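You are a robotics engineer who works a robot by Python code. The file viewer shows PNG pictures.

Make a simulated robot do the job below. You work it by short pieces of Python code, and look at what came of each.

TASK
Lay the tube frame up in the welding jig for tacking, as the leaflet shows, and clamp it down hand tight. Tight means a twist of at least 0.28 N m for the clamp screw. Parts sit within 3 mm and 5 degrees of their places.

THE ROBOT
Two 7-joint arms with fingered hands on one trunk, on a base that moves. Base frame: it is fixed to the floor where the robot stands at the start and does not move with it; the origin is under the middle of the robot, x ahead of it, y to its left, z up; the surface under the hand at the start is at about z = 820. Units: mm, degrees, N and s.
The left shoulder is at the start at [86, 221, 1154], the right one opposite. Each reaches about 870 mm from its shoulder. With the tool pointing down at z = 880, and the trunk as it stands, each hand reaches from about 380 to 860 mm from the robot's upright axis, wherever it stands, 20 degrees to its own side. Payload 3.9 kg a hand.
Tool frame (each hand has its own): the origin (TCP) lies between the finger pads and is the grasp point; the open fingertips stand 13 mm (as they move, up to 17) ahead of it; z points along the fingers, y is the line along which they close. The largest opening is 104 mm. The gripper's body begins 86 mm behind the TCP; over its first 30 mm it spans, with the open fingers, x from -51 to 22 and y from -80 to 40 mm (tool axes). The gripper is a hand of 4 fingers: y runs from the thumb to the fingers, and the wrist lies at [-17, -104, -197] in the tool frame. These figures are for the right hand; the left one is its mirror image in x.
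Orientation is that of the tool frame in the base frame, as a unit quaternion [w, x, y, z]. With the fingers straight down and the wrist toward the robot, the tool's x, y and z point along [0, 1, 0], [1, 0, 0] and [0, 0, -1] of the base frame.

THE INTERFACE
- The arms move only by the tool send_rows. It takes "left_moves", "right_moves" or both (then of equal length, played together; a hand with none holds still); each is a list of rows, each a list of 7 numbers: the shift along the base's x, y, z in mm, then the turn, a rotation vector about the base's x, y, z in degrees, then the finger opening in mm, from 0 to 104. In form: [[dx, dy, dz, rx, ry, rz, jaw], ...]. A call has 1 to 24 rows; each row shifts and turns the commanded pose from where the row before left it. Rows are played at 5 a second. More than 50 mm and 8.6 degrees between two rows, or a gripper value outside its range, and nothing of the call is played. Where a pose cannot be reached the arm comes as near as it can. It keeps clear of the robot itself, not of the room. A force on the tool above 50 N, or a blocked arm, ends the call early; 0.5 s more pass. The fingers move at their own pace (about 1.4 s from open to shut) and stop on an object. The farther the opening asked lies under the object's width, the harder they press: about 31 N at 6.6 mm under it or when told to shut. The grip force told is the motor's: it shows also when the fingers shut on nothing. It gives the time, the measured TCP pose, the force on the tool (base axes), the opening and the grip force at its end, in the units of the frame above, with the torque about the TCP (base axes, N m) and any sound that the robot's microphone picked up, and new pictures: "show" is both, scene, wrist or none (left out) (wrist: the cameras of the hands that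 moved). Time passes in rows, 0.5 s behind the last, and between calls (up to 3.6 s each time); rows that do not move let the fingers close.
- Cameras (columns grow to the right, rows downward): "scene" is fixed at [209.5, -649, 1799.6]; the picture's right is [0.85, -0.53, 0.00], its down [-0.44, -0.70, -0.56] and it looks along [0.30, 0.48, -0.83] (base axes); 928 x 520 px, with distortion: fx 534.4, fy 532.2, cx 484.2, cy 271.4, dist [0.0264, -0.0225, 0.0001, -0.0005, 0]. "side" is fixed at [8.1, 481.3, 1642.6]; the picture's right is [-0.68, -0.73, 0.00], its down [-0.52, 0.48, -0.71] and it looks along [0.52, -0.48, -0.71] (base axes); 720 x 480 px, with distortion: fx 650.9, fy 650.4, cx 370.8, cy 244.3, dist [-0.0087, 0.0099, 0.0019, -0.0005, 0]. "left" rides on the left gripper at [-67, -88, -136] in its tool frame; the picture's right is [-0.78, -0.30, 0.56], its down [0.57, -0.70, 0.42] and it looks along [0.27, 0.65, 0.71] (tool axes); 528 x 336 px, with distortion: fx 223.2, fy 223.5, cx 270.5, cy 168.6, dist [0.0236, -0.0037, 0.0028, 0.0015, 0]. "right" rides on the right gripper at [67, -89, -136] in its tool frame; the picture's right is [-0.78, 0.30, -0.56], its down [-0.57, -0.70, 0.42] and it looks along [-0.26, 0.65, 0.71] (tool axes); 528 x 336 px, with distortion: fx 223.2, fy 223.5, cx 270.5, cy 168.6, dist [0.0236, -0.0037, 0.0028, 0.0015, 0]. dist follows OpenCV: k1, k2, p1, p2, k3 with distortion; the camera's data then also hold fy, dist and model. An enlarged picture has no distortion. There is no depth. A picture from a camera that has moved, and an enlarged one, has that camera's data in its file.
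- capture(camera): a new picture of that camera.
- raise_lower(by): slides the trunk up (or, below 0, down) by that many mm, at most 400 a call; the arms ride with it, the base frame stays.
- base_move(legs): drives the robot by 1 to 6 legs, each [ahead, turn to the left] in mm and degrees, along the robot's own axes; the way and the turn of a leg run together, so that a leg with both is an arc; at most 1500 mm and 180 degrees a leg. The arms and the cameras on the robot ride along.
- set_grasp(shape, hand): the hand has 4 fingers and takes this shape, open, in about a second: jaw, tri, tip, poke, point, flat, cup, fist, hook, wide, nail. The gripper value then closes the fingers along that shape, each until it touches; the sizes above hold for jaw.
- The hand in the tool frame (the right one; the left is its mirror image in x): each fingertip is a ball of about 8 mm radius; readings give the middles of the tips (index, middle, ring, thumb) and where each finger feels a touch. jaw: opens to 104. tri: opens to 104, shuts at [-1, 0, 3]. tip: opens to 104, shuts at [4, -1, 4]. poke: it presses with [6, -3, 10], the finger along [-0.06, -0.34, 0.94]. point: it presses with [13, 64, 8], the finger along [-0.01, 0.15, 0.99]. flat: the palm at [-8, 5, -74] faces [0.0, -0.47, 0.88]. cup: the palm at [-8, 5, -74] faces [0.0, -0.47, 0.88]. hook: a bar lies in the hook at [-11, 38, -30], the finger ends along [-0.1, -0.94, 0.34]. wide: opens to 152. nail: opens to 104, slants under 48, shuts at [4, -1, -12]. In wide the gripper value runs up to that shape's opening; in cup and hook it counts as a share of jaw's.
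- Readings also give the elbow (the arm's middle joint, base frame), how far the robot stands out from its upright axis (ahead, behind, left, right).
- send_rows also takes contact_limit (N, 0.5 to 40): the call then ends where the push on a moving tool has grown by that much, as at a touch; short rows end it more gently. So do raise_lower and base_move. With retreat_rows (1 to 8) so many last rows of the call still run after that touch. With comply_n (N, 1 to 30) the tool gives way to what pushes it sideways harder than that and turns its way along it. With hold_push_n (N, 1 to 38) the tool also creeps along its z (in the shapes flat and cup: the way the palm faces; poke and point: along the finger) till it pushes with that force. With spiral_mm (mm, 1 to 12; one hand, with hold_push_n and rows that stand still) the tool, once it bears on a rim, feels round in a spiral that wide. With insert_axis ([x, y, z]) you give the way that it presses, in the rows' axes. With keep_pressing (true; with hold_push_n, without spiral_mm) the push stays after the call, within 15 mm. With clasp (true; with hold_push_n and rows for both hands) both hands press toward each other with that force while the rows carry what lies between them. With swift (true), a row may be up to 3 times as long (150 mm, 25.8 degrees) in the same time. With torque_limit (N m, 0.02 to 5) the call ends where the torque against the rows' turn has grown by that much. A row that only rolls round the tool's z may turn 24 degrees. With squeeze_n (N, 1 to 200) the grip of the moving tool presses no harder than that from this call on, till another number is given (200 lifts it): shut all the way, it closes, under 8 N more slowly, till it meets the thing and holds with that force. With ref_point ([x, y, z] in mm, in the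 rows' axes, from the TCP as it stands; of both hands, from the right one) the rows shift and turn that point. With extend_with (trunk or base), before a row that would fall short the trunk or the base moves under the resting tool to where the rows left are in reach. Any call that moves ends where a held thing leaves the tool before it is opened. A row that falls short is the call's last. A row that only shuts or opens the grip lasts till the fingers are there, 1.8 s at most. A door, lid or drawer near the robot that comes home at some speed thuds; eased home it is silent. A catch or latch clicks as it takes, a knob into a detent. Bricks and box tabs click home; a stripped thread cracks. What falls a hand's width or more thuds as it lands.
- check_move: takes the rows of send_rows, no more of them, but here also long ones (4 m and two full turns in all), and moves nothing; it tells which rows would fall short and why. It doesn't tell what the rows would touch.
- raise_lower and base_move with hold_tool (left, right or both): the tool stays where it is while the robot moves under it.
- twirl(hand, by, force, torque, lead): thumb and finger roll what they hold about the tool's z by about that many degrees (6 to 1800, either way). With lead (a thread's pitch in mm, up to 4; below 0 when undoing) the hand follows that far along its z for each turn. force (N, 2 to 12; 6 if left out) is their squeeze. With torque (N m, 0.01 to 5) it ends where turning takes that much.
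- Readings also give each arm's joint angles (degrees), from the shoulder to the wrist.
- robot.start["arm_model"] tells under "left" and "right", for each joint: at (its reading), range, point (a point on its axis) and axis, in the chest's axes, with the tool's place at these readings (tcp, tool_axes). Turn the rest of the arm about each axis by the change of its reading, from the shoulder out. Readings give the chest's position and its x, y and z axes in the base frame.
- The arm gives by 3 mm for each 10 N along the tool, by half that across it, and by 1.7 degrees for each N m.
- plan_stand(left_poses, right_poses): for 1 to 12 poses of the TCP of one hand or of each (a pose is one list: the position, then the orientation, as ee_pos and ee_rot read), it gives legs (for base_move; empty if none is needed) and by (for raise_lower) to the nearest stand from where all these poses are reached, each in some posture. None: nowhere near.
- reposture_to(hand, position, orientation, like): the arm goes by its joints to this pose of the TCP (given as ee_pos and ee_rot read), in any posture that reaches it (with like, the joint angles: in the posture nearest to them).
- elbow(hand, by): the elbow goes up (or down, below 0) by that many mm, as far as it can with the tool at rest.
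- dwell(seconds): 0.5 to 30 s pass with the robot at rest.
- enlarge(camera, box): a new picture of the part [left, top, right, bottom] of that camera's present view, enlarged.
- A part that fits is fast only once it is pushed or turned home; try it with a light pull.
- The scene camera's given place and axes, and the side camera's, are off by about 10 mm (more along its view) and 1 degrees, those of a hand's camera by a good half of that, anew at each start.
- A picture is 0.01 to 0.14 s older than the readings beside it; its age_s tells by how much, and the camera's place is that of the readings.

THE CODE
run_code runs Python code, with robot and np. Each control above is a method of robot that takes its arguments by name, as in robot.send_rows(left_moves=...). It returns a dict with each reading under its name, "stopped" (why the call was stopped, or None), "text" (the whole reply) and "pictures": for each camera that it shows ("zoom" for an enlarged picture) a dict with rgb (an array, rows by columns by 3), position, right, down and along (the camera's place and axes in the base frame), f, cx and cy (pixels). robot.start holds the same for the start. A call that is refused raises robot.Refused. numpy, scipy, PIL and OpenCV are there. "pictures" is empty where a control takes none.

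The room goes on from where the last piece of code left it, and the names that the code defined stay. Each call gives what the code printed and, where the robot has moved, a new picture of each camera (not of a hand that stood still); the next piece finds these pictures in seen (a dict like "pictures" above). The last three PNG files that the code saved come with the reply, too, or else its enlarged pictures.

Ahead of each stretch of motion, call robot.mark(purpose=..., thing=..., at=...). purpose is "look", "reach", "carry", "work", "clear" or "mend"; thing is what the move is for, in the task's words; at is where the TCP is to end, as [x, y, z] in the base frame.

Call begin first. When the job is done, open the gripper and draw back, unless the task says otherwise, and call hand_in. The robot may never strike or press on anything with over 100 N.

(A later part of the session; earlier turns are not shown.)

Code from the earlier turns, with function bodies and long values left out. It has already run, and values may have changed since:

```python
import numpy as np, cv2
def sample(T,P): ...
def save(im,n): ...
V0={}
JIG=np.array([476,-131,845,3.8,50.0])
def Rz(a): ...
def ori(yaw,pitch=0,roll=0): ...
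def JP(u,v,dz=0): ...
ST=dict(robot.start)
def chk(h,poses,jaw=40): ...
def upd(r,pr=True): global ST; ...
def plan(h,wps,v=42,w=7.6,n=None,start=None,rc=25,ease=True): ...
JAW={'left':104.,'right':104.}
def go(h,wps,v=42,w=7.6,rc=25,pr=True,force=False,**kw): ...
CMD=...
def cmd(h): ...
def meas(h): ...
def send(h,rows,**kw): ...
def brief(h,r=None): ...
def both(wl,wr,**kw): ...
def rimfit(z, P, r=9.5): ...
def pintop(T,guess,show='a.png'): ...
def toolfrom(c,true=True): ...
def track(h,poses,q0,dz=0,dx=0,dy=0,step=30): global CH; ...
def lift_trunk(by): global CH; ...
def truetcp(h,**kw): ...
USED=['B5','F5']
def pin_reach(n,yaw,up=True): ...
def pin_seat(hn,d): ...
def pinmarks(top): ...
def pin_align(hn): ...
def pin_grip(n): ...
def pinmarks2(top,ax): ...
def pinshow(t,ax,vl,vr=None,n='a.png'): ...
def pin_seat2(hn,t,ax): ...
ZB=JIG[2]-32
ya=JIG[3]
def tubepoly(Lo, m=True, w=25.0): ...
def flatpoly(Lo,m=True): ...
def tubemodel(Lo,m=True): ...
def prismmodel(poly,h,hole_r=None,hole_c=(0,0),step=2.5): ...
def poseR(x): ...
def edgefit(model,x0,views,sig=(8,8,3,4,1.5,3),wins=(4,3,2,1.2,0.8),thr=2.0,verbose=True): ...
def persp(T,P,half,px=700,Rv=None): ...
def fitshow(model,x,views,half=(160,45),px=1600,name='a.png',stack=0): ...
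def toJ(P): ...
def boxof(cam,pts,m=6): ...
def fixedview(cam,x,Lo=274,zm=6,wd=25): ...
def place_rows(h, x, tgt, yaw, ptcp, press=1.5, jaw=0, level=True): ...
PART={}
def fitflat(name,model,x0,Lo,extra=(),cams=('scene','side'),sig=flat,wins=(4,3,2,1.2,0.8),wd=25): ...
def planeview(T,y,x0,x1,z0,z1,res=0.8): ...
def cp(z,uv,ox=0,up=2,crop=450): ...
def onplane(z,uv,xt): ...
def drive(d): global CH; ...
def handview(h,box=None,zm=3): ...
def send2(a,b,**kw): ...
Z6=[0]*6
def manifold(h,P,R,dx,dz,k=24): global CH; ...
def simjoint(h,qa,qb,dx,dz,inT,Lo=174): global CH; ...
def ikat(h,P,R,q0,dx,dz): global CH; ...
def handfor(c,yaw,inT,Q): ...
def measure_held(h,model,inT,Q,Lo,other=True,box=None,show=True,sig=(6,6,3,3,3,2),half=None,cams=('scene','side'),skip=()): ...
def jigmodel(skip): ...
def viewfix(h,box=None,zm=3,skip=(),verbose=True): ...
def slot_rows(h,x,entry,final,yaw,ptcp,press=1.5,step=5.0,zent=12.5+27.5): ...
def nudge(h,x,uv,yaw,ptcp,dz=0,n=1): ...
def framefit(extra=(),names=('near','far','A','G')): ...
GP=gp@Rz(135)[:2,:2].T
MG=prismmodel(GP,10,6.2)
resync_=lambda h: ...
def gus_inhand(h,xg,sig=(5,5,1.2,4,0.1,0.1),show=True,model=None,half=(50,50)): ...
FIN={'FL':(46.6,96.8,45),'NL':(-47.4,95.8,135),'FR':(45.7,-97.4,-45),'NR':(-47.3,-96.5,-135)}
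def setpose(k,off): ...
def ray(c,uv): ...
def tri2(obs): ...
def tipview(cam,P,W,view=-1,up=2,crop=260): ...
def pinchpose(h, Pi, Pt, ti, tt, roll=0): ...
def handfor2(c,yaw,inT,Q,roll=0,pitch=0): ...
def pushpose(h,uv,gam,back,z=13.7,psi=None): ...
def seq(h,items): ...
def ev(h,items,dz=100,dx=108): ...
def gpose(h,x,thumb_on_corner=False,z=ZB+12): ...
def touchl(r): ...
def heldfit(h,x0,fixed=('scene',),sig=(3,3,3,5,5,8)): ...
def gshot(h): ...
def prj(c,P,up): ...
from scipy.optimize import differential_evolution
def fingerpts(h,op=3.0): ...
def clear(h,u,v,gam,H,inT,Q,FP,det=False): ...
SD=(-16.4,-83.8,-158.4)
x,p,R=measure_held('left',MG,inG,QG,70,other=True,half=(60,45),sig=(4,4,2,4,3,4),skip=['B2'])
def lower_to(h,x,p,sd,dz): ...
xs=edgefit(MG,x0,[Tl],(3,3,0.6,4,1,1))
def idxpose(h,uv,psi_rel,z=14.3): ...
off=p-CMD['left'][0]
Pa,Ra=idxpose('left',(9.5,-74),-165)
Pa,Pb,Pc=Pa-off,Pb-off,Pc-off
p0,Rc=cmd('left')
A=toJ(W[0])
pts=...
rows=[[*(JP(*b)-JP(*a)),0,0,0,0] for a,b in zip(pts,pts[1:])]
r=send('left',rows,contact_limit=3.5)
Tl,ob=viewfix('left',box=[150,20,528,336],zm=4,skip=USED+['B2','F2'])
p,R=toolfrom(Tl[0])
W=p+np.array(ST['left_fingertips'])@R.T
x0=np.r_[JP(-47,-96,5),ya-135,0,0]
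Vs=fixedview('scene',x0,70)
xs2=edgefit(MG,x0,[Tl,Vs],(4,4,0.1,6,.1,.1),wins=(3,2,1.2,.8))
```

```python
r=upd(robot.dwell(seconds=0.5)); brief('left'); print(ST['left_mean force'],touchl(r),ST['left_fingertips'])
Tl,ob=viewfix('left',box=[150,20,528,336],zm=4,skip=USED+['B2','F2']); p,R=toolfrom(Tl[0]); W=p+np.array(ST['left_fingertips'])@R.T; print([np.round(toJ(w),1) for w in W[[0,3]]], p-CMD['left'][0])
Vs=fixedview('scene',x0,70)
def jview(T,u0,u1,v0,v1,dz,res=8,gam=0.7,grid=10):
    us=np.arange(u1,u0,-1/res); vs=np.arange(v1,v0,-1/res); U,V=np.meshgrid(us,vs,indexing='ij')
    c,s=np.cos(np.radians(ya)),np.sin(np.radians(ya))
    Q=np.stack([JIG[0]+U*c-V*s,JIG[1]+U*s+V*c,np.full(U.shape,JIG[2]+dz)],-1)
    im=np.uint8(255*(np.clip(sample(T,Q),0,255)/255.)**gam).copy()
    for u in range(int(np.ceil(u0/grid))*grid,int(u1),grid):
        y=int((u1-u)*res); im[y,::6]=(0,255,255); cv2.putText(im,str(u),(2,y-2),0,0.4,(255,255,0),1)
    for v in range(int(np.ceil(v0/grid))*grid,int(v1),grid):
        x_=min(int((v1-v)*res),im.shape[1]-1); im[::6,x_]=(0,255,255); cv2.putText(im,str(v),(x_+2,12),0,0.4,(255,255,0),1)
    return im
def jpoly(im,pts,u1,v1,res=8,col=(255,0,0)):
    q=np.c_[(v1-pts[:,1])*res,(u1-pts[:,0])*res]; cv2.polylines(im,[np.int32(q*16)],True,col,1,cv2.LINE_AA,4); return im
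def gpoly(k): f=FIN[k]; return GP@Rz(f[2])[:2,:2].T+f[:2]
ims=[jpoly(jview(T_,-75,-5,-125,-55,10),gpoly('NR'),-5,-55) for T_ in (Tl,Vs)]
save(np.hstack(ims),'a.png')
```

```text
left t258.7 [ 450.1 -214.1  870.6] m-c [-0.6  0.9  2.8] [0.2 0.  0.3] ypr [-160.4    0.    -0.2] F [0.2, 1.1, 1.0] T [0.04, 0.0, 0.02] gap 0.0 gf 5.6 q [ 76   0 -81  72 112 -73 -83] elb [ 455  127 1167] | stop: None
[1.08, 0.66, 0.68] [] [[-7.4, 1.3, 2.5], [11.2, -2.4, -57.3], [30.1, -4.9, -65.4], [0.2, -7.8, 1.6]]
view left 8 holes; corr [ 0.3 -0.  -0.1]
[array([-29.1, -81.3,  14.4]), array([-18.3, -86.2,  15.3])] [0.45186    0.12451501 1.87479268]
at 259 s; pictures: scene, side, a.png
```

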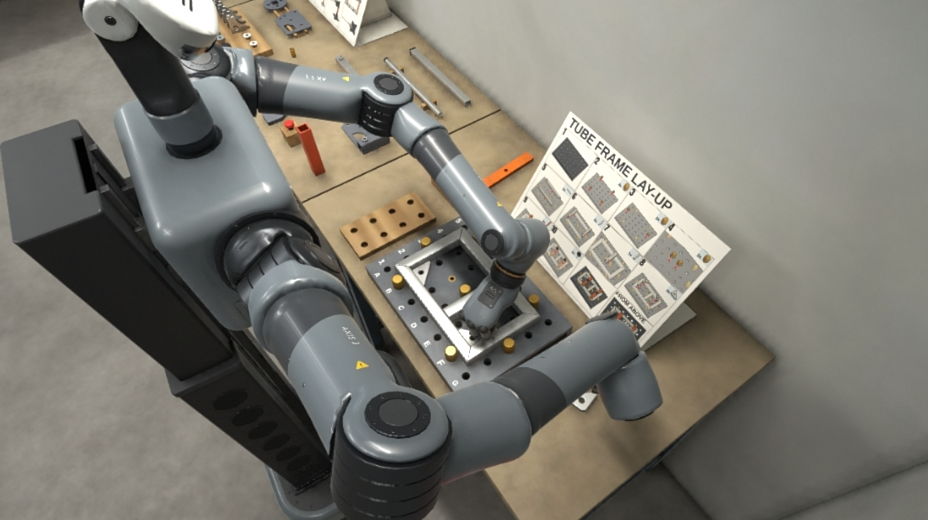

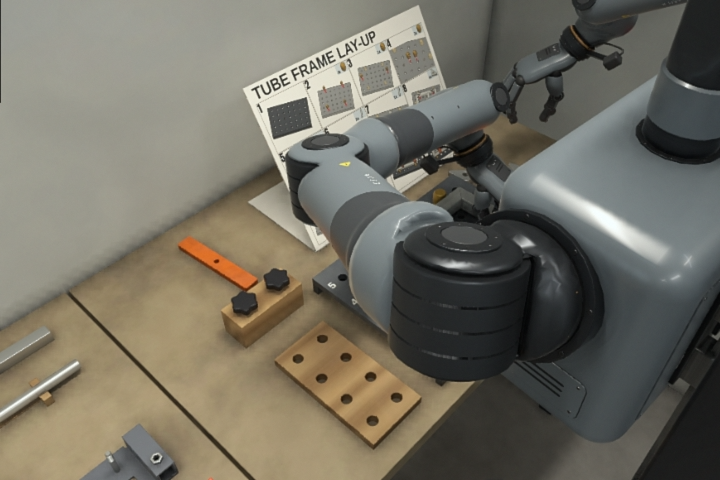

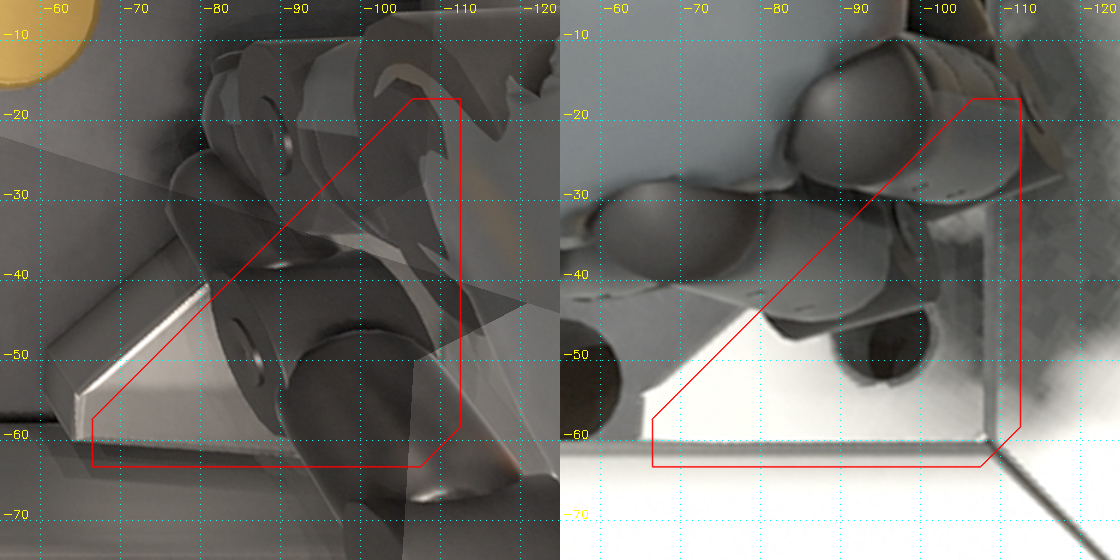

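```python
def jd(du,dv,dz=0): return list(JP(du,dv,dz)-JP(0,0,0))
rows=[jd(-0.3,1.5,-1.5)+[0,0,0,0],jd(-1.2,1.0,-1.7)+[0,0,0,0],jd(-1.5,0,0)+[0,0,0,0],jd(-1.5,-0.5,0)+[0,0,0,0]]
r=send('left',rows,contact_limit=4); brief('left'); print(touchl(r))
Tl,ob=viewfix('left',box=[150,20,528,336],zm=4,skip=USED+['B2','F2']); p,R=toolfrom(Tl[0]); W=p+np.array(ST['left_fingertips'])@R.T; print([np.round(toJ(w),1) for w in W[[0,3]]], p-CMD['left'][0])
Vs=fixedview('scene',x0,70)
ims=[jpoly(jview(T_,-75,-5,-125,-55,10),gpoly('NR'),-5,-55) for T_ in (Tl,Vs)]
save(np.hstack(ims),'a.png')
```

```text
left t260.0 [ 447.1 -211.9  866. ] m-c [1.1 1.4 1.4] [ 0.3 -0.   0.3] ypr [-1.604e+02  1.000e-01 -2.000e-01] F [2.4, 1.4, 0.5] T [-0.02, -0.02, 0.02] gap 0.0 gf 5.7 q [ 76   1 -82  73 111 -72 -82] elb [ 458  132 1167] | stop: None
[]
view left 6 holes; corr [ 1.2 -1.8  0.1]
[array([-32.7, -78.3,  10. ]), array([-22. , -83.3,  10.9])] [1.23871102 1.1050439  0.72986946]
at 260 s; pictures: scene, left, side, a.png
```

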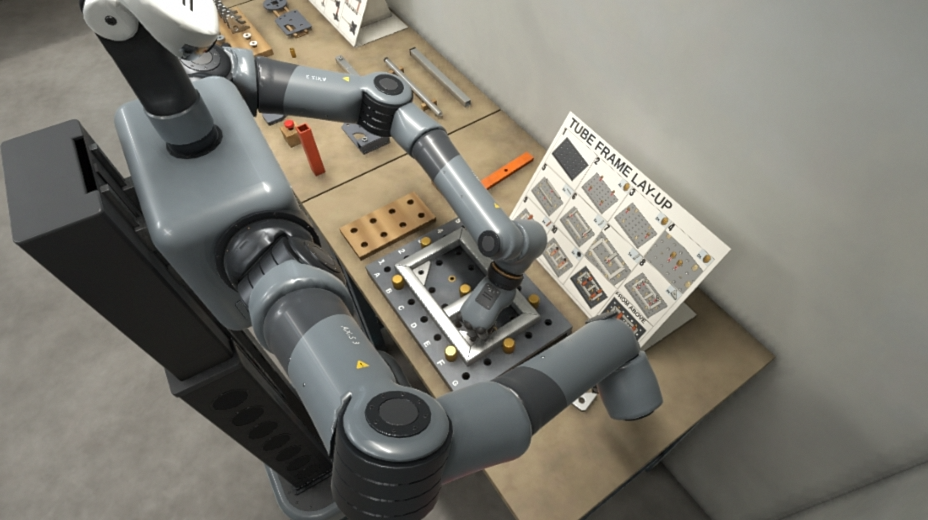

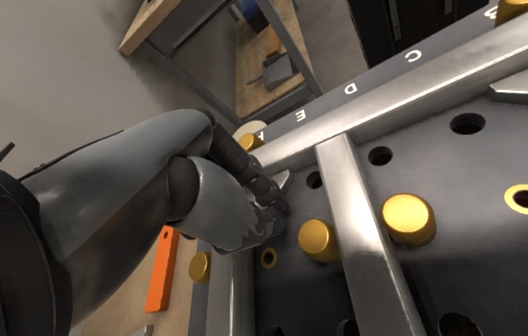

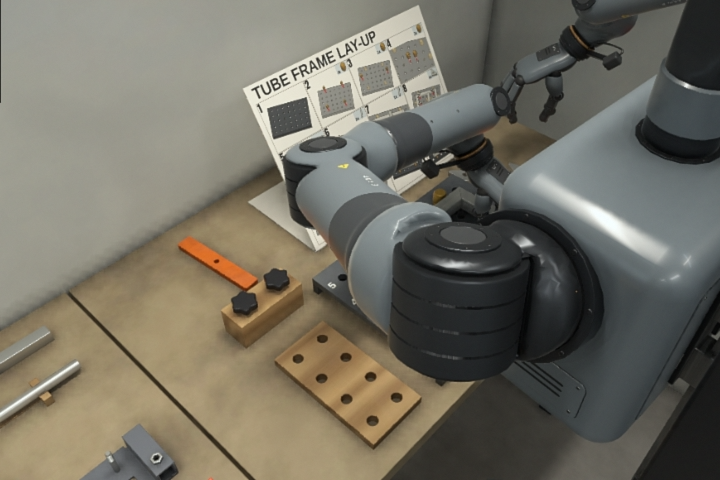

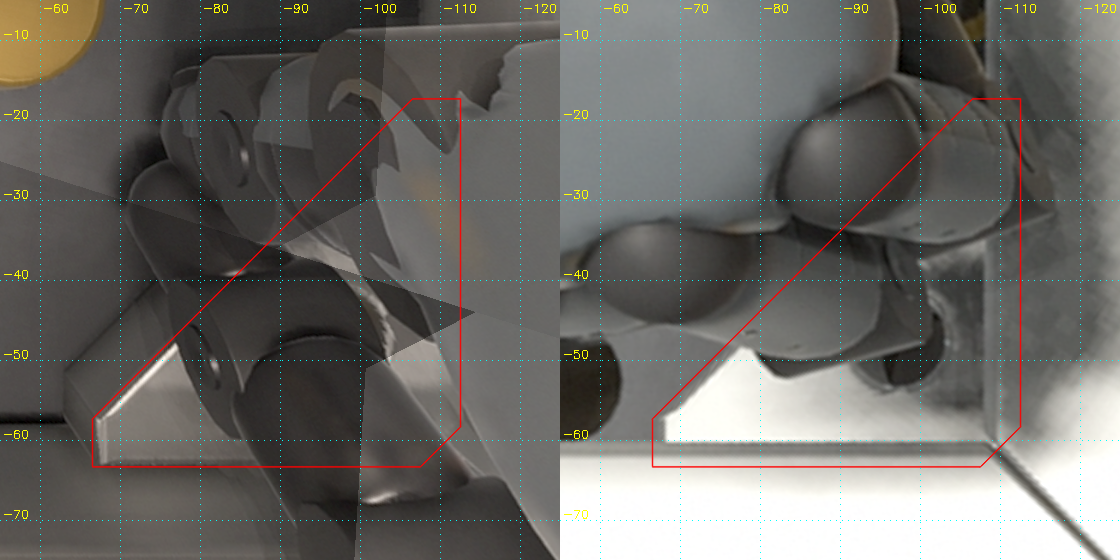

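```python
print(type(V0), len(V0), [type(v) for v in (V0.values() if isinstance(V0,dict) else V0)])
def strapmodel(Lx=169,Wd=27.5,H=12): return prismmodel([[Lx/2,Wd/2],[-Lx/2,Wd/2],[-Lx/2,-Wd/2],[Lx/2,-Wd/2]],H,4.5)
MST=strapmodel()
xl=np.r_[746.9,153.7,ZB+6,9,0,0]; xr=np.r_[427.1,-403.4,ZB+6,4,0,0]
Vl=[fixedview(c,xl,175) for c in ('scene','side')]
xl=edgefit(MST,xl,Vl,(4,4,2,3,0.05,0.05)); fitshow(MST,xl,Vl,(100,25),1500)
Tr=handview('right',[0,0,528,336],3)
im=robot.capture(camera='right')['pictures']['right']['rgb']; save(cv2.resize(im,None,fx=2,fy=2),'b.png')
```

```text
<class 'dict'> 4 [<class 'list'>, <class 'list'>, <class 'list'>, <class 'list'>]
fit [ 7.4691e+02  1.5374e+02  8.2606e+02  1.0050e+01 -1.2000e-01  1.0000e-02] sd [0.05 0.02 0.03 0.03 0.03 0.05] inl 351 / 353
at 260 s; pictures: a.png, b.png
```

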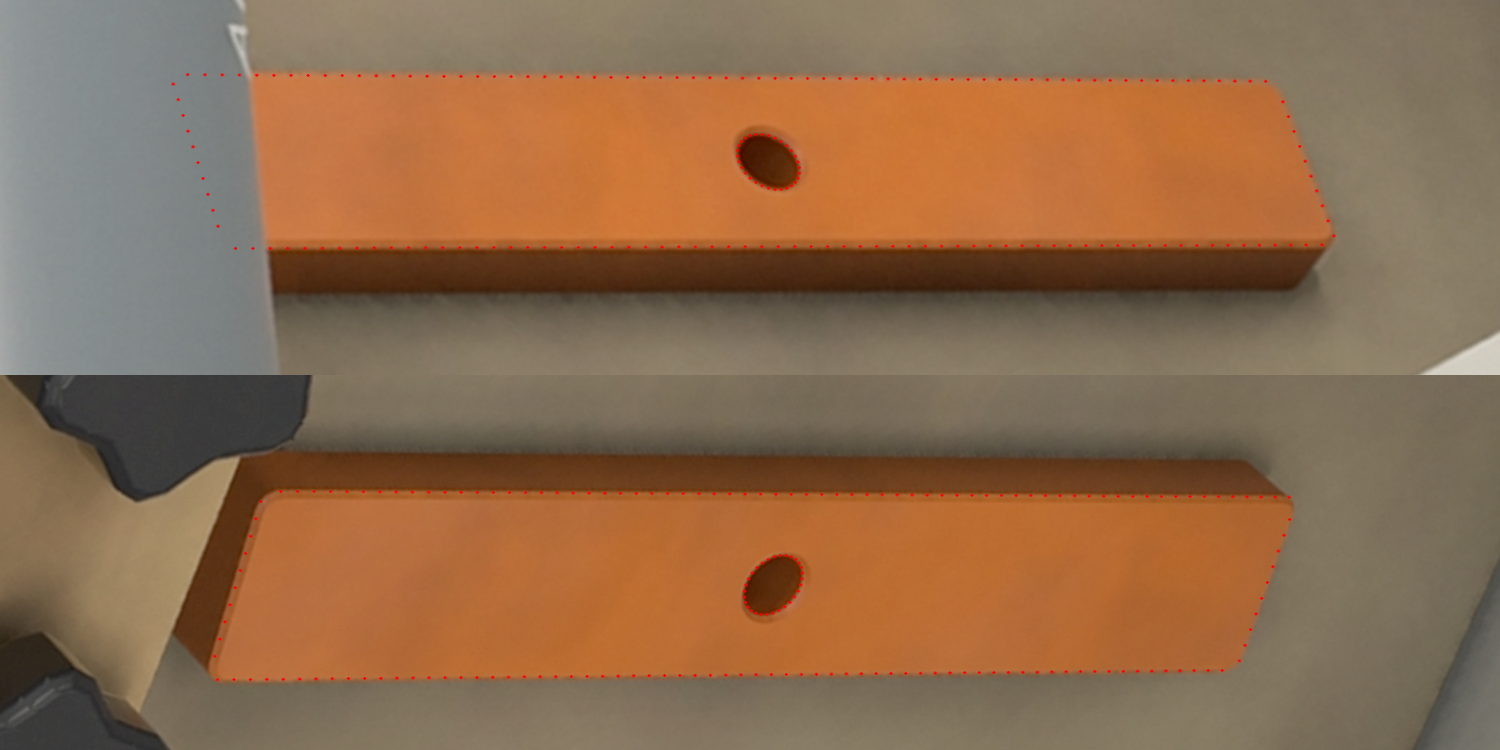

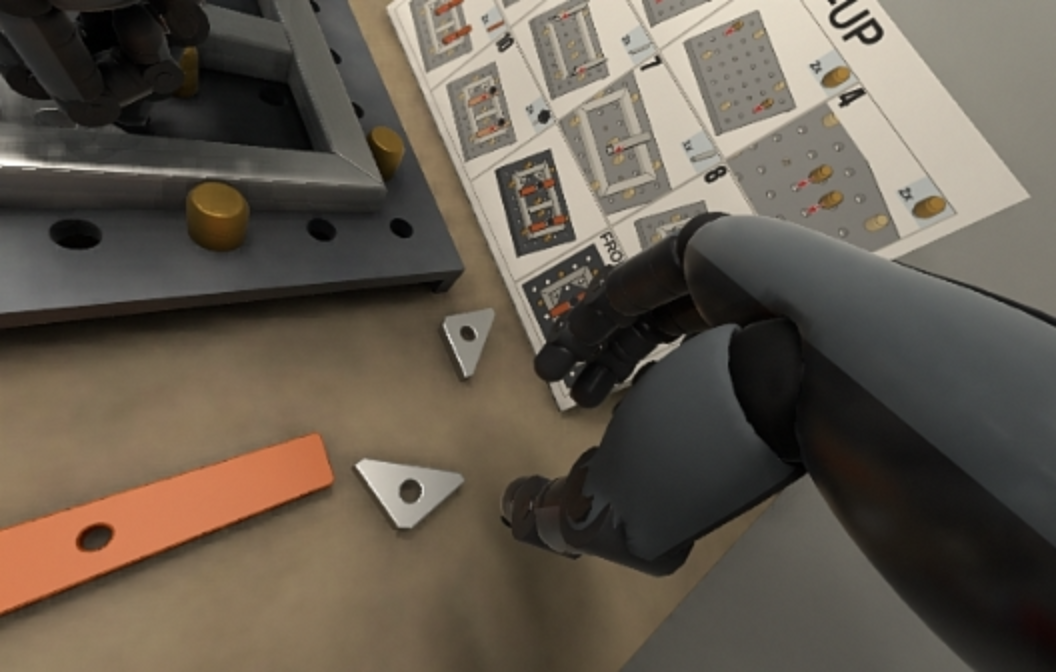

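```python
PART['sl']=xl
xn=edgefit(MG,PART['gr_near'],[Tr],(4,4,0.05,4,0.05,0.05)); xf=edgefit(MG,PART['gr_far'],[Tr],(4,4,0.05,4,0.05,0.05)); print(PART['gr_near'],PART['gr_far'])
r=upd(robot.set_grasp(shape='tip',hand='right')); JAW['right']=104.; brief('right'); print(ST['right_fingertips'])
Pg,Rp=gpose('right',PART['gr_near'],True)
robot.mark(purpose='reach',thing='third gusset (right hand); left hand clears to the left strap',at=[float(v) for v in Pg])
p0,Rc=cmd('left'); Rs=ori(xl[3]-90)
wl=[(p0+jd(4,2,6),Rc,0),(p0+jd(8,12,55),Rz(4)@Rc,10),([560,20,935],ori(-120),50),([690,140,930],ori(-90),70),([xl[0],xl[1],885],Rs,70)]
wr=[(Pg+[0,0,60],Rp,43),(Pg+[0,0,24],Rp,43)]
print(chk('left',[(w[0],w[1]) for w in wl]+[(np.r_[xl[:2],832.5],Rs)],50)['text'][:400])
print(len(plan('left',wl)),len(plan('right',wr)))
```

```text
fit [ 5.5011e+02 -4.2673e+02  8.2582e+02 -1.1513e+02 -1.0000e-02 -1.0000e-02] sd [0.05 0.04 0.05 0.14 0.05 0.05] inl 87 / 89
fit [ 6.1916e+02 -3.3672e+02  8.2583e+02  1.4085e+02 -1.0000e-02  2.0000e-02] sd [0.05 0.05 0.05 0.14 0.05 0.05] inl 90 / 90
[ 5.49096187e+02 -4.27649050e+02  8.25834092e+02 -1.15162193e+02
  1.20942717e-05 -1.13945322e-03] [ 6.17788660e+02 -3.38412148e+02  8.25837843e+02  1.40787789e+02
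 -1.57819981e-03  8.95651993e-04]
right t260.9 [ 559.2 -429.5  952.8] m-c [-0.8  2.5  2.8] [ 0.2 -0.1  0.1] ypr [43.6 -0.2  0.1] F [-0.3, -0.1, 0.5] T [0.0, 0.0, 0.03] gap 101.8 gf 0.1 q [ 27 112 -52 112 138 -33 -57] elb [ 197 -496 1339] | stop: None
[[12.3, 55.3, 3.7], [-11.1, -4.7, -41.5], [-30.0, -7.0, -50.8], [0.1, -59.9, 0.3]]
every row is in reach
left fingertips at the last pose, as now bent (base frame): [[740.0, 152.0, 831.0], [757.0, 158.0, 891.0], [775.0, 164.0, 899.0], [746.0, 162.0, 832.0]]
15 7
at 261 s; pictures: scene, right, side
```

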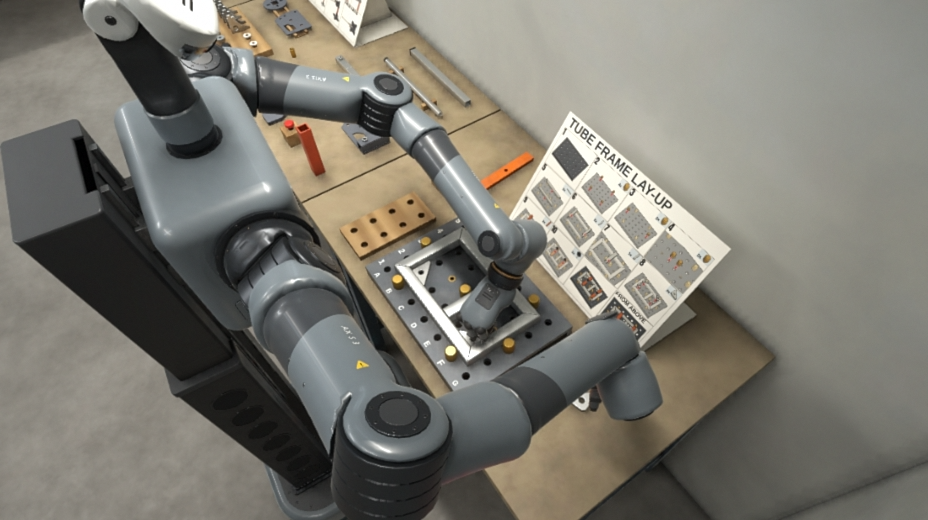

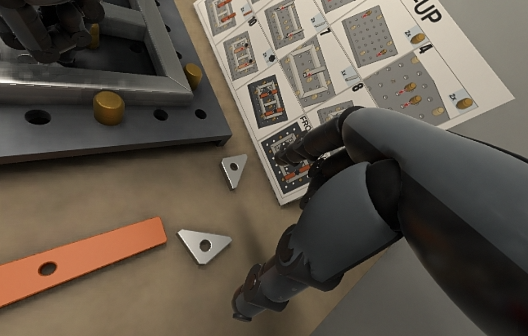

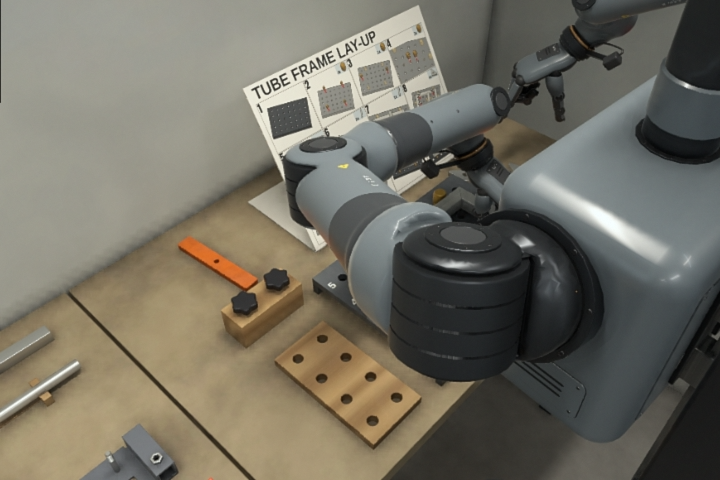

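```python
r=both(wl,wr)
r=upd(robot.dwell(seconds=0.5)); print(ST['right_fingertips'])
Tr=handview('right',[150,120,350,300],4); p,R=toolfrom(Tr[0])
xq=edgefit(MG,xn,[Tr],(5,5,1.2,4,0.1,0.1)); W=p+np.array(ST['right_fingertips'])@R.T
print('tips in gusset frame',np.round((W[[0,3]]-xq[:3])@poseR(xq),1), p-CMD['right'][0])
fitshow(MG,xq,[Tr],(50,50),600,stack=1,name='b.png')
Vs,Vd=framefit()
for k in ('NL','NR'):
    f=FIN[k]; xk,V=fitflat(k,MG,np.r_[JP(f[0],f[1],5),ya+f[2],0,0],70,cams=('scene',),wd=45,wins=(2,1.2,0.8)); print(k,np.round(toJ(xk),1),round(xk[3]-ya-f[2],1))
```

```text
left t264.4 [745.2 154.6 886.2] m-c [-1.7  0.9  1.2] [ 0.2  0.1 -0.1] ypr [-80.    0.2  -0.1] F [-0.7, -0.7, 0.3] T [-0.02, 0.0, -0.05] gap 68.4 gf 0.0 q [ 66  50 -74  73 116 -53 -59] elb [ 434  377 1202] | stop: None
right t264.4 [ 553.2 -429.7  859.9] m-c [1.  2.  3.1] [ 0.1 -0.3  0.5] ypr [54.4 -0.3 -0.1] F [0.5, -0.8, -0.1] T [0.0, 0.04, 0.0] gap 41.4 gf 0.1 q [ 24  98 -54 102 136 -36 -73] elb [ 227 -511 1275] | stop: None
[[8.7, 28.4, 3.3], [-11.1, -3.0, -45.6], [-30.1, -6.7, -54.2], [-0.6, -30.1, 3.2]]
fit [ 5.5186e+02 -4.2652e+02  8.2310e+02 -1.1571e+02 -3.0000e-02 -4.0000e-02] sd [0.21 0.09 0.33 0.14 0.1  0.1 ] inl 72 / 82
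tips in gusset frame [[-27.5  -1.2  34.3]
 [ 31.8  -2.1  34. ]] [1.06616492 2.29439527 3.65342902]
near [-76.36  -1.28  12.49] -0.05
far [74.68 -0.32 12.49] -0.28
A [7.0000e-02 1.2494e+02 1.2510e+01] 0.56
G [   0.59 -125.62   12.5 ] -0.29
fit [415.59 -33.25 857.85 139.82   0.     0.  ] sd [0.05 0.07 0.02 0.17 0.01 0.01] inl 54 / 73
NL [-47.5  95.7   5. ] 0.4
fit [ 430.69 -225.51  857.85 -133.63   -0.      0.  ] sd [0.05 0.07 0.02 0.25 0.01 0.01] inl 45 / 55
NR [-47.1 -97.1   5. ] -3.0
at 265 s; pictures: scene, right, left, side, b.png
```

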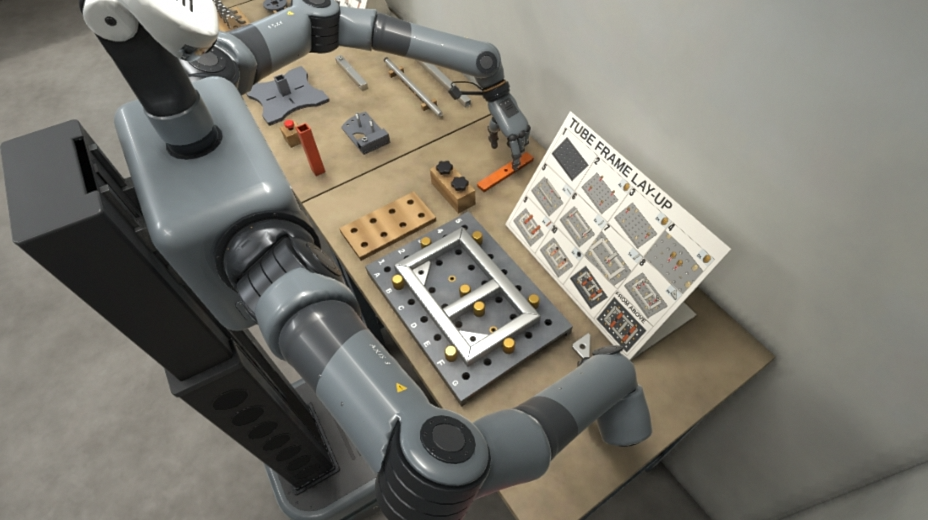

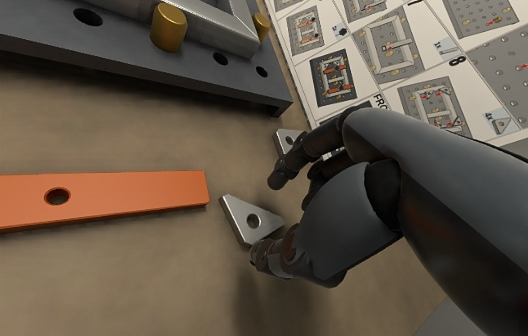

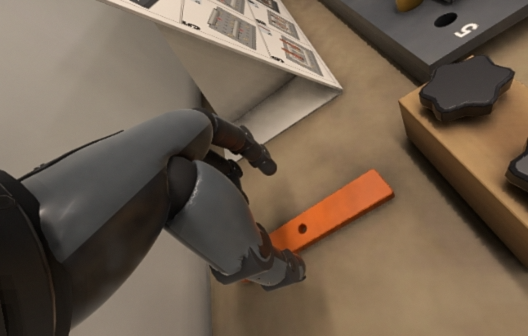

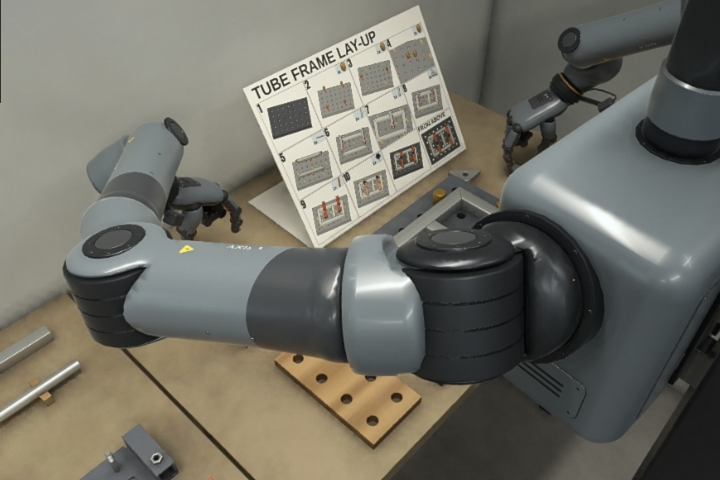

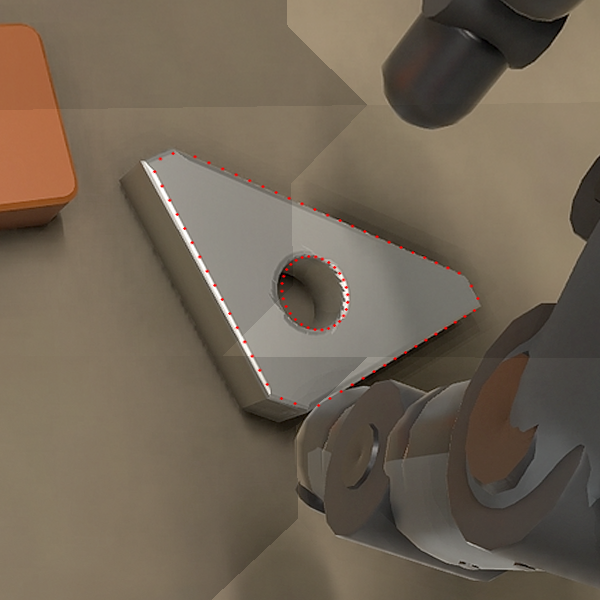

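```python
Vs=fixedview('scene',np.r_[JP(-47,-96,5),0,0,0],90,wd=45)
Vs2=fixedview('scene',np.r_[JP(-47,96,5),0,0,0],90,wd=45)
save(np.hstack([jpoly(jview(Vs,-75,-5,-125,-55,10),gpoly('NR'),-5,-55),jpoly(jview(Vs2,-75,-5,55,125,10),gpoly('NL'),-5,125)]),'a.png')
Tr,ob=viewfix('right',box=[20,0,350,300],zm=4,skip=USED); p,R=toolfrom(Tr[0]); print(p-CMD['right'][0])
xq=edgefit(MG,xn,[Tr],(5,5,0.1,4,0.1,0.1),wins=(3,2,1.2,0.8)); W=p+np.array(ST['right_fingertips'])@R.T
print('tips in gusset frame',np.round((W[[0,3]]-xq[:3])@poseR(xq),1))
fitshow(MG,xq,[Tr],(50,50),600,stack=1,name='b.png')
```

```text
view right 4 holes; corr [ 0.2 -0.4 -0.9]
[1.25509217 1.82938189 2.66510771]
fit [ 5.4904e+02 -4.2769e+02  8.2573e+02 -1.1563e+02 -8.0000e-02 -7.0000e-02] sd [0.08 0.05 0.1  0.16 0.1  0.1 ] inl 80 / 80
tips in gusset frame [[-29.4   1.3  30.7]
 [ 29.8   0.2  30.3]]
at 265 s; pictures: a.png, b.png
```

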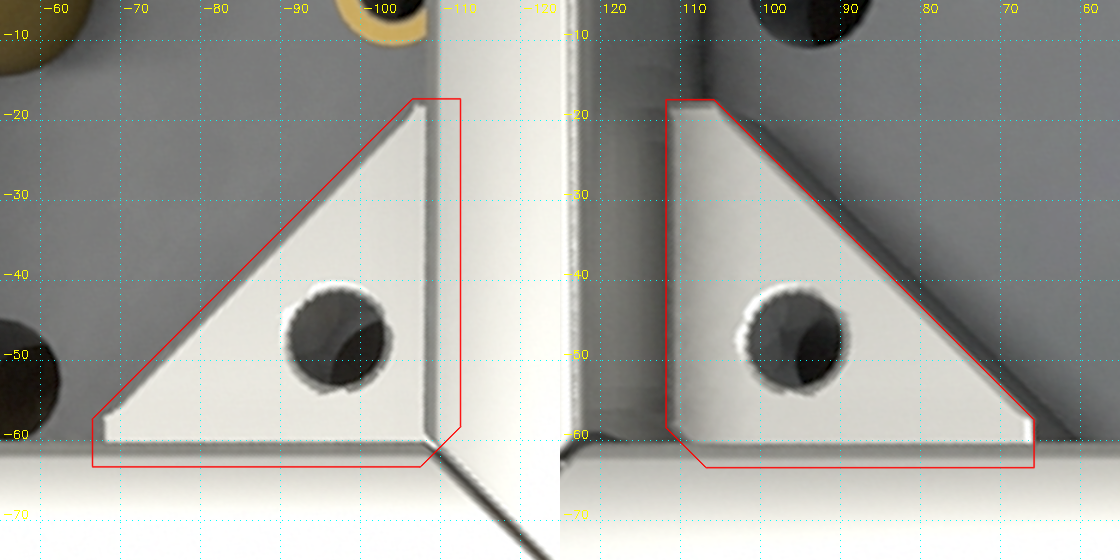

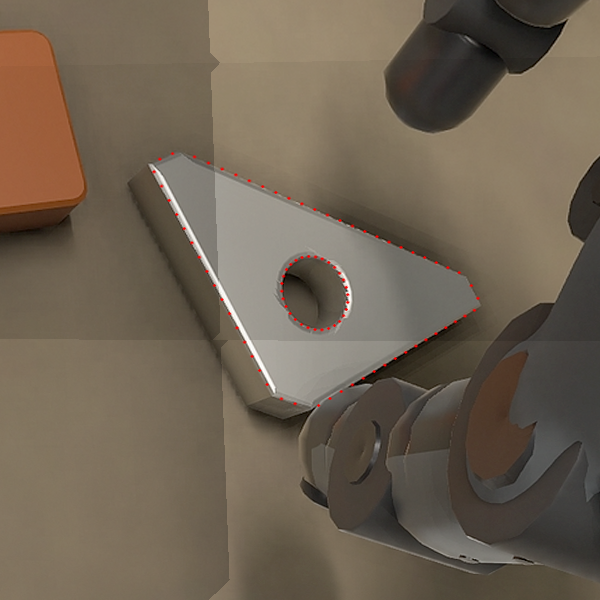

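```python
def descend_on(h,xq,dx,dy,drop,jaw=43):
    d=poseR(xq)@[dx,dy,0]; a=(drop-7)/2
    r=send(h,[[d[0]*.6,d[1]*.6,-a,0,0,0,jaw],[d[0]*.4,d[1]*.4,-a,0,0,0,jaw],[0,0,-4,0,0,0,jaw],[0,0,-3,0,0,0,jaw],[0,0,-2,0,0,0,jaw]],contact_limit=2.5); brief(h); print(touchl(r))
    T=handview(h,[190,120,380,300] if h=='left' else [150,120,350,300],4); p,R=toolfrom(T[0])
    x=edgefit(MG,np.r_[xq[:2],p[2]-7.6,xq[3:]],[T],(4,4,0.15,3,0.1,0.1),wins=(3,2,1.2,0.8)); W=p+np.array(ST[h+'_fingertips'])@R.T
    print('tips in gusset frame',np.round((W[[0,3]]-x[:3])@poseR(x),1).tolist())
    fitshow(MG,x,[T],(50,50),600,stack=1); return x
xq2=descend_on('right',xq,2.2,-1.0,27)
```

```text
right t267.1 [ 552.1 -431.7  833.2] m-c [0. 0. 0.] [0. 0. 0.] ypr [54.4 -0.2 -0.2] F [-0.5, 1.3, -0.4] T [0.02, -0.02, 0.05] gap 43.9 gf 0.0 q [ 22  94 -55  99 135 -35 -74] elb [ 232 -509 1254] | stop: stopped in row 5 (right hand): the force on the tool changed by as much as was asked; the commanded pose now lies on the row's line, as far along as the tool got
[]
fit [ 5.5049e+02 -4.2753e+02  8.2585e+02 -1.1532e+02 -1.2000e-01 -8.0000e-02] sd [0.12 0.06 0.14 0.16 0.1  0.1 ] inl 69 / 70
tips in gusset frame [[-27.1, 0.2, 4.5], [33.0, -1.7, 4.8]]
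at 267 s; pictures: scene, right, side, a.png
```

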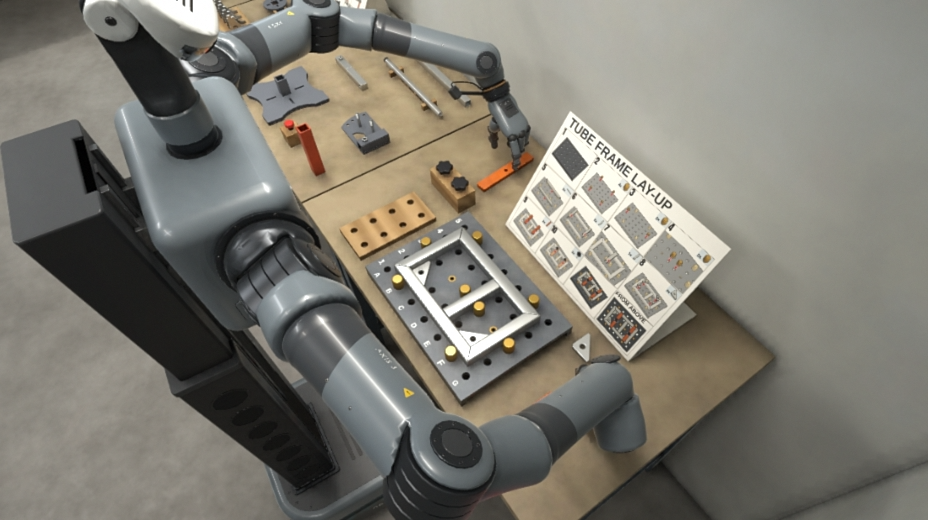

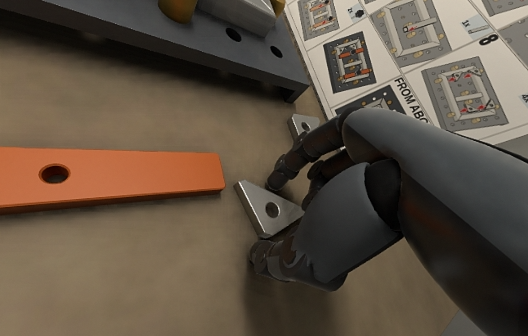

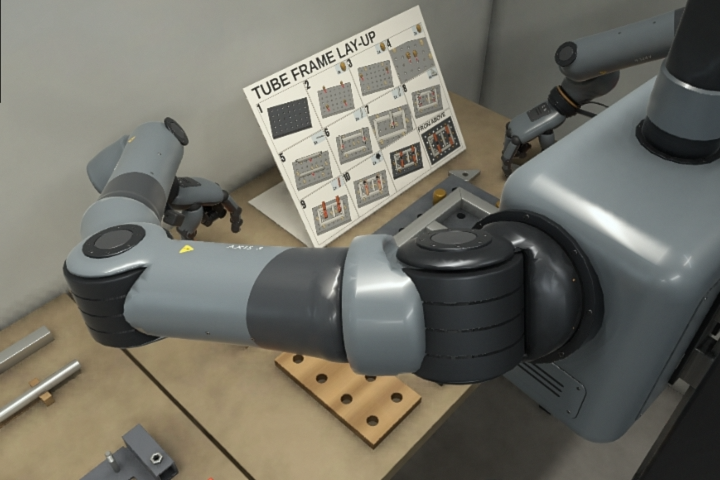

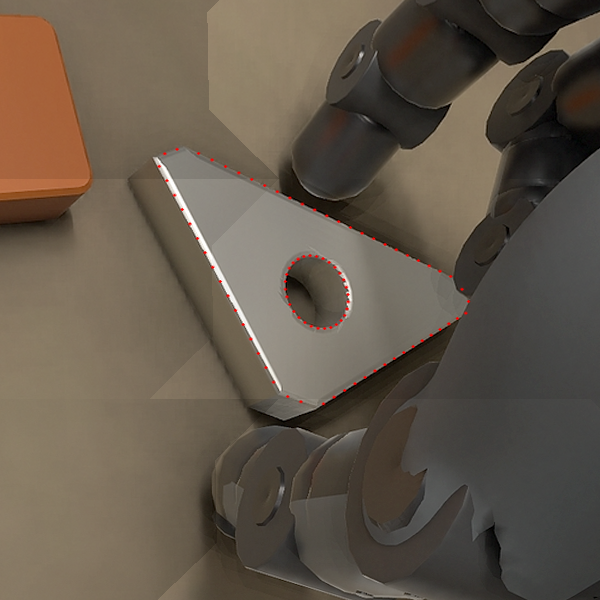

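```python
r=send('right',[Z6+[43]],hold_push_n=3); brief('right'); print(touchl(r))
r=send('right',[Z6+[0]]*2,squeeze_n=6,hold_push_n=3); brief('right'); print(ST['right_fingertips'],touchl(r))
r=send('right',[[0,0,6,0,0,0,0],[0,0,8,0,0,0,0]]); brief('right'); print(ST['right_fingertips'],touchl(r))
xh,p,R=heldfit('right',xq2+[0,0,13,0,0,0],sig=(3,3,1,4,3,4))
```

```text
right t267.6 [ 552.6 -431.4  832.9] m-c [0. 0. 0.] [0. 0. 0.] ypr [54.3 -0.4 -0. ] F [-0.2, -1.0, 1.4] T [0.04, 0.04, 0.01] gap 44.3 gf 0.0 q [ 22  94 -55  99 135 -35 -75] elb [ 234 -511 1255] | stop: None
['right_touch: [[14.0, 28.9, 13.2], -, -, -]']
right t268.9 [ 552.  -431.9  833.1] m-c [0. 0. 0.] [0. 0. 0.] ypr [54.1 -0.3 -0.1] F [-0.9, 0.9, 4.1] T [-0.1, 0.08, -0.02] gap 31.3 gf 6.0 q [ 22  94 -55  99 135 -35 -75] elb [ 234 -511 1255] | stop: None
[[8.8, 20.5, 4.6], [-11.0, -2.9, -47.3], [-30.1, -5.8, -55.0], [-0.4, -25.1, 2.9]] ['right_touch: [[8.6, 15.0, 4.9], -, -, [2.7, -24.6, 7.5]]']
right t269.8 [ 550.7 -431.6  845.2] m-c [-1.3  0.3 -1.9] [ 0.1 -0.   0. ] ypr [54.1 -0.4 -0.1] F [0.0, 0.3, -1.0] T [-0.03, 0.01, 0.0] gap 28.6 gf 5.6 q [ 22  96 -54 100 135 -36 -74] elb [ 230 -510 1261] | stop: None
[[8.6, 20.9, 5.3], [-12.0, -3.0, -55.1], [-29.7, -6.2, -63.0], [0.2, -23.7, 1.8]] ['right_touch: [[8.0, 14.7, 3.8], -, -, [1.4, -17.1, 3.6]]']
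fit [ 548.72 -427.58  837.57 -114.02   -3.61   -1.66] sd [0.35 0.12 0.42 0.27 0.45 0.43] inl 70 / 81
tips in gusset frame [[-20.6, -0.7, 3.9], [24.9, -1.4, 4.2]] in tool [3.9 0.6 7.8]
at 270 s; pictures: scene, right, side, a.png
```

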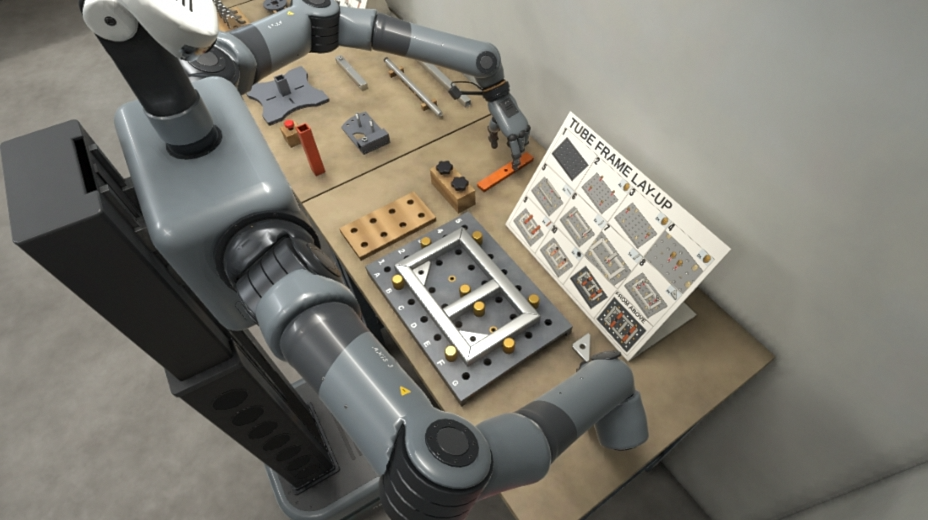

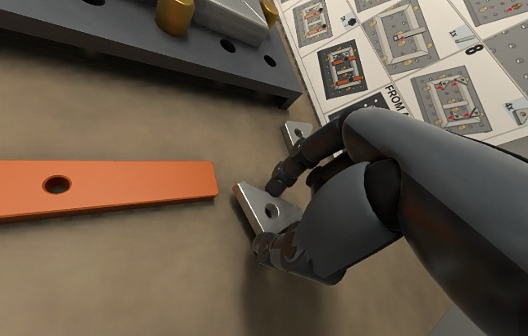

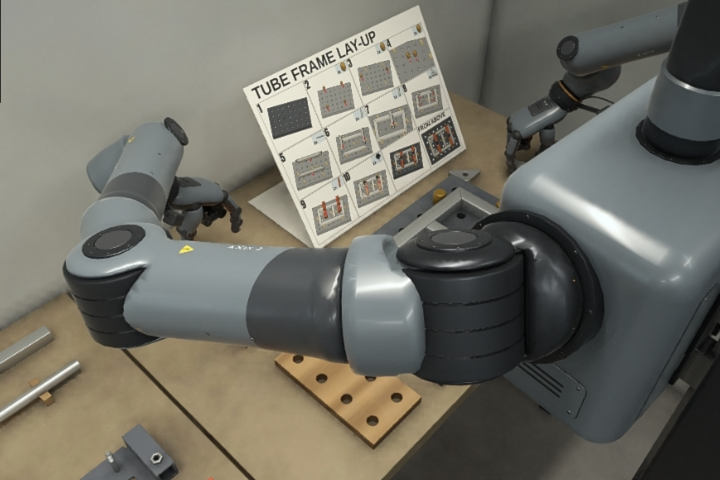

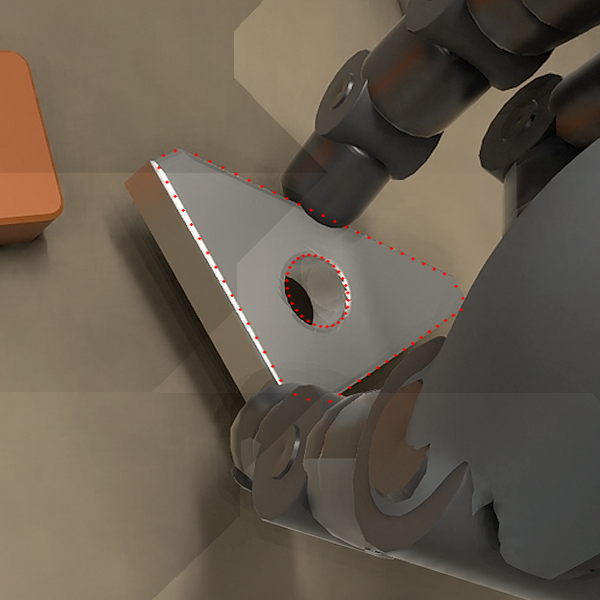

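```python
def creep(h,t=1.5):
    g0=gshot(h); r=upd(robot.dwell(seconds=t)); print(ST[h+'_finger_gap'],ST[h+'_fingertips'],touchl(r)); g1=gshot(h)
    save(np.uint8(np.clip(np.hstack([g0*2,128+(g1-g0)*4]),0,255)),'b.png')
creep('right')
inR=np.array([4.2,0.7,7.6]); QR=R.T@poseR(np.r_[xh[:4],0,0]); FPR=fingerpts('right')
for H in (0,6):
    f=differential_evolution(lambda a:-clear('right',*a,H,inR,QR,FPR),[(0,45),(-100,-65),(-55,0)],seed=1,maxiter=40,tol=1e-3,polish=False)
    print(H,np.round(f.x,1),round(-f.fun,1),clear('right',*f.x,H,inR,QR,FPR,True))
    if H==0: SDR=tuple(f.x)
```

```text
29.0 [[8.7, 19.5, 3.6], [-11.6, -1.8, -58.1], [-30.3, -5.2, -64.3], [-0.1, -23.9, 3.2]] ['right_touch: [[7.4, 14.9, 4.1], -, -, [1.1, -18.2, 3.3]]']
0 [ 16.  -81.5 -23.5] 1.7 [38.7  1.7  1.7 18.   1.7 55.  27.   5.5  9.9  1.7]
6 [ 17.  -83.2 -22.3] 3.3 [39.8  3.5  3.3 20.7  3.3 56.5 25.9  3.3 11.5  3.3]
at 271 s; pictures: scene, side, b.png
```

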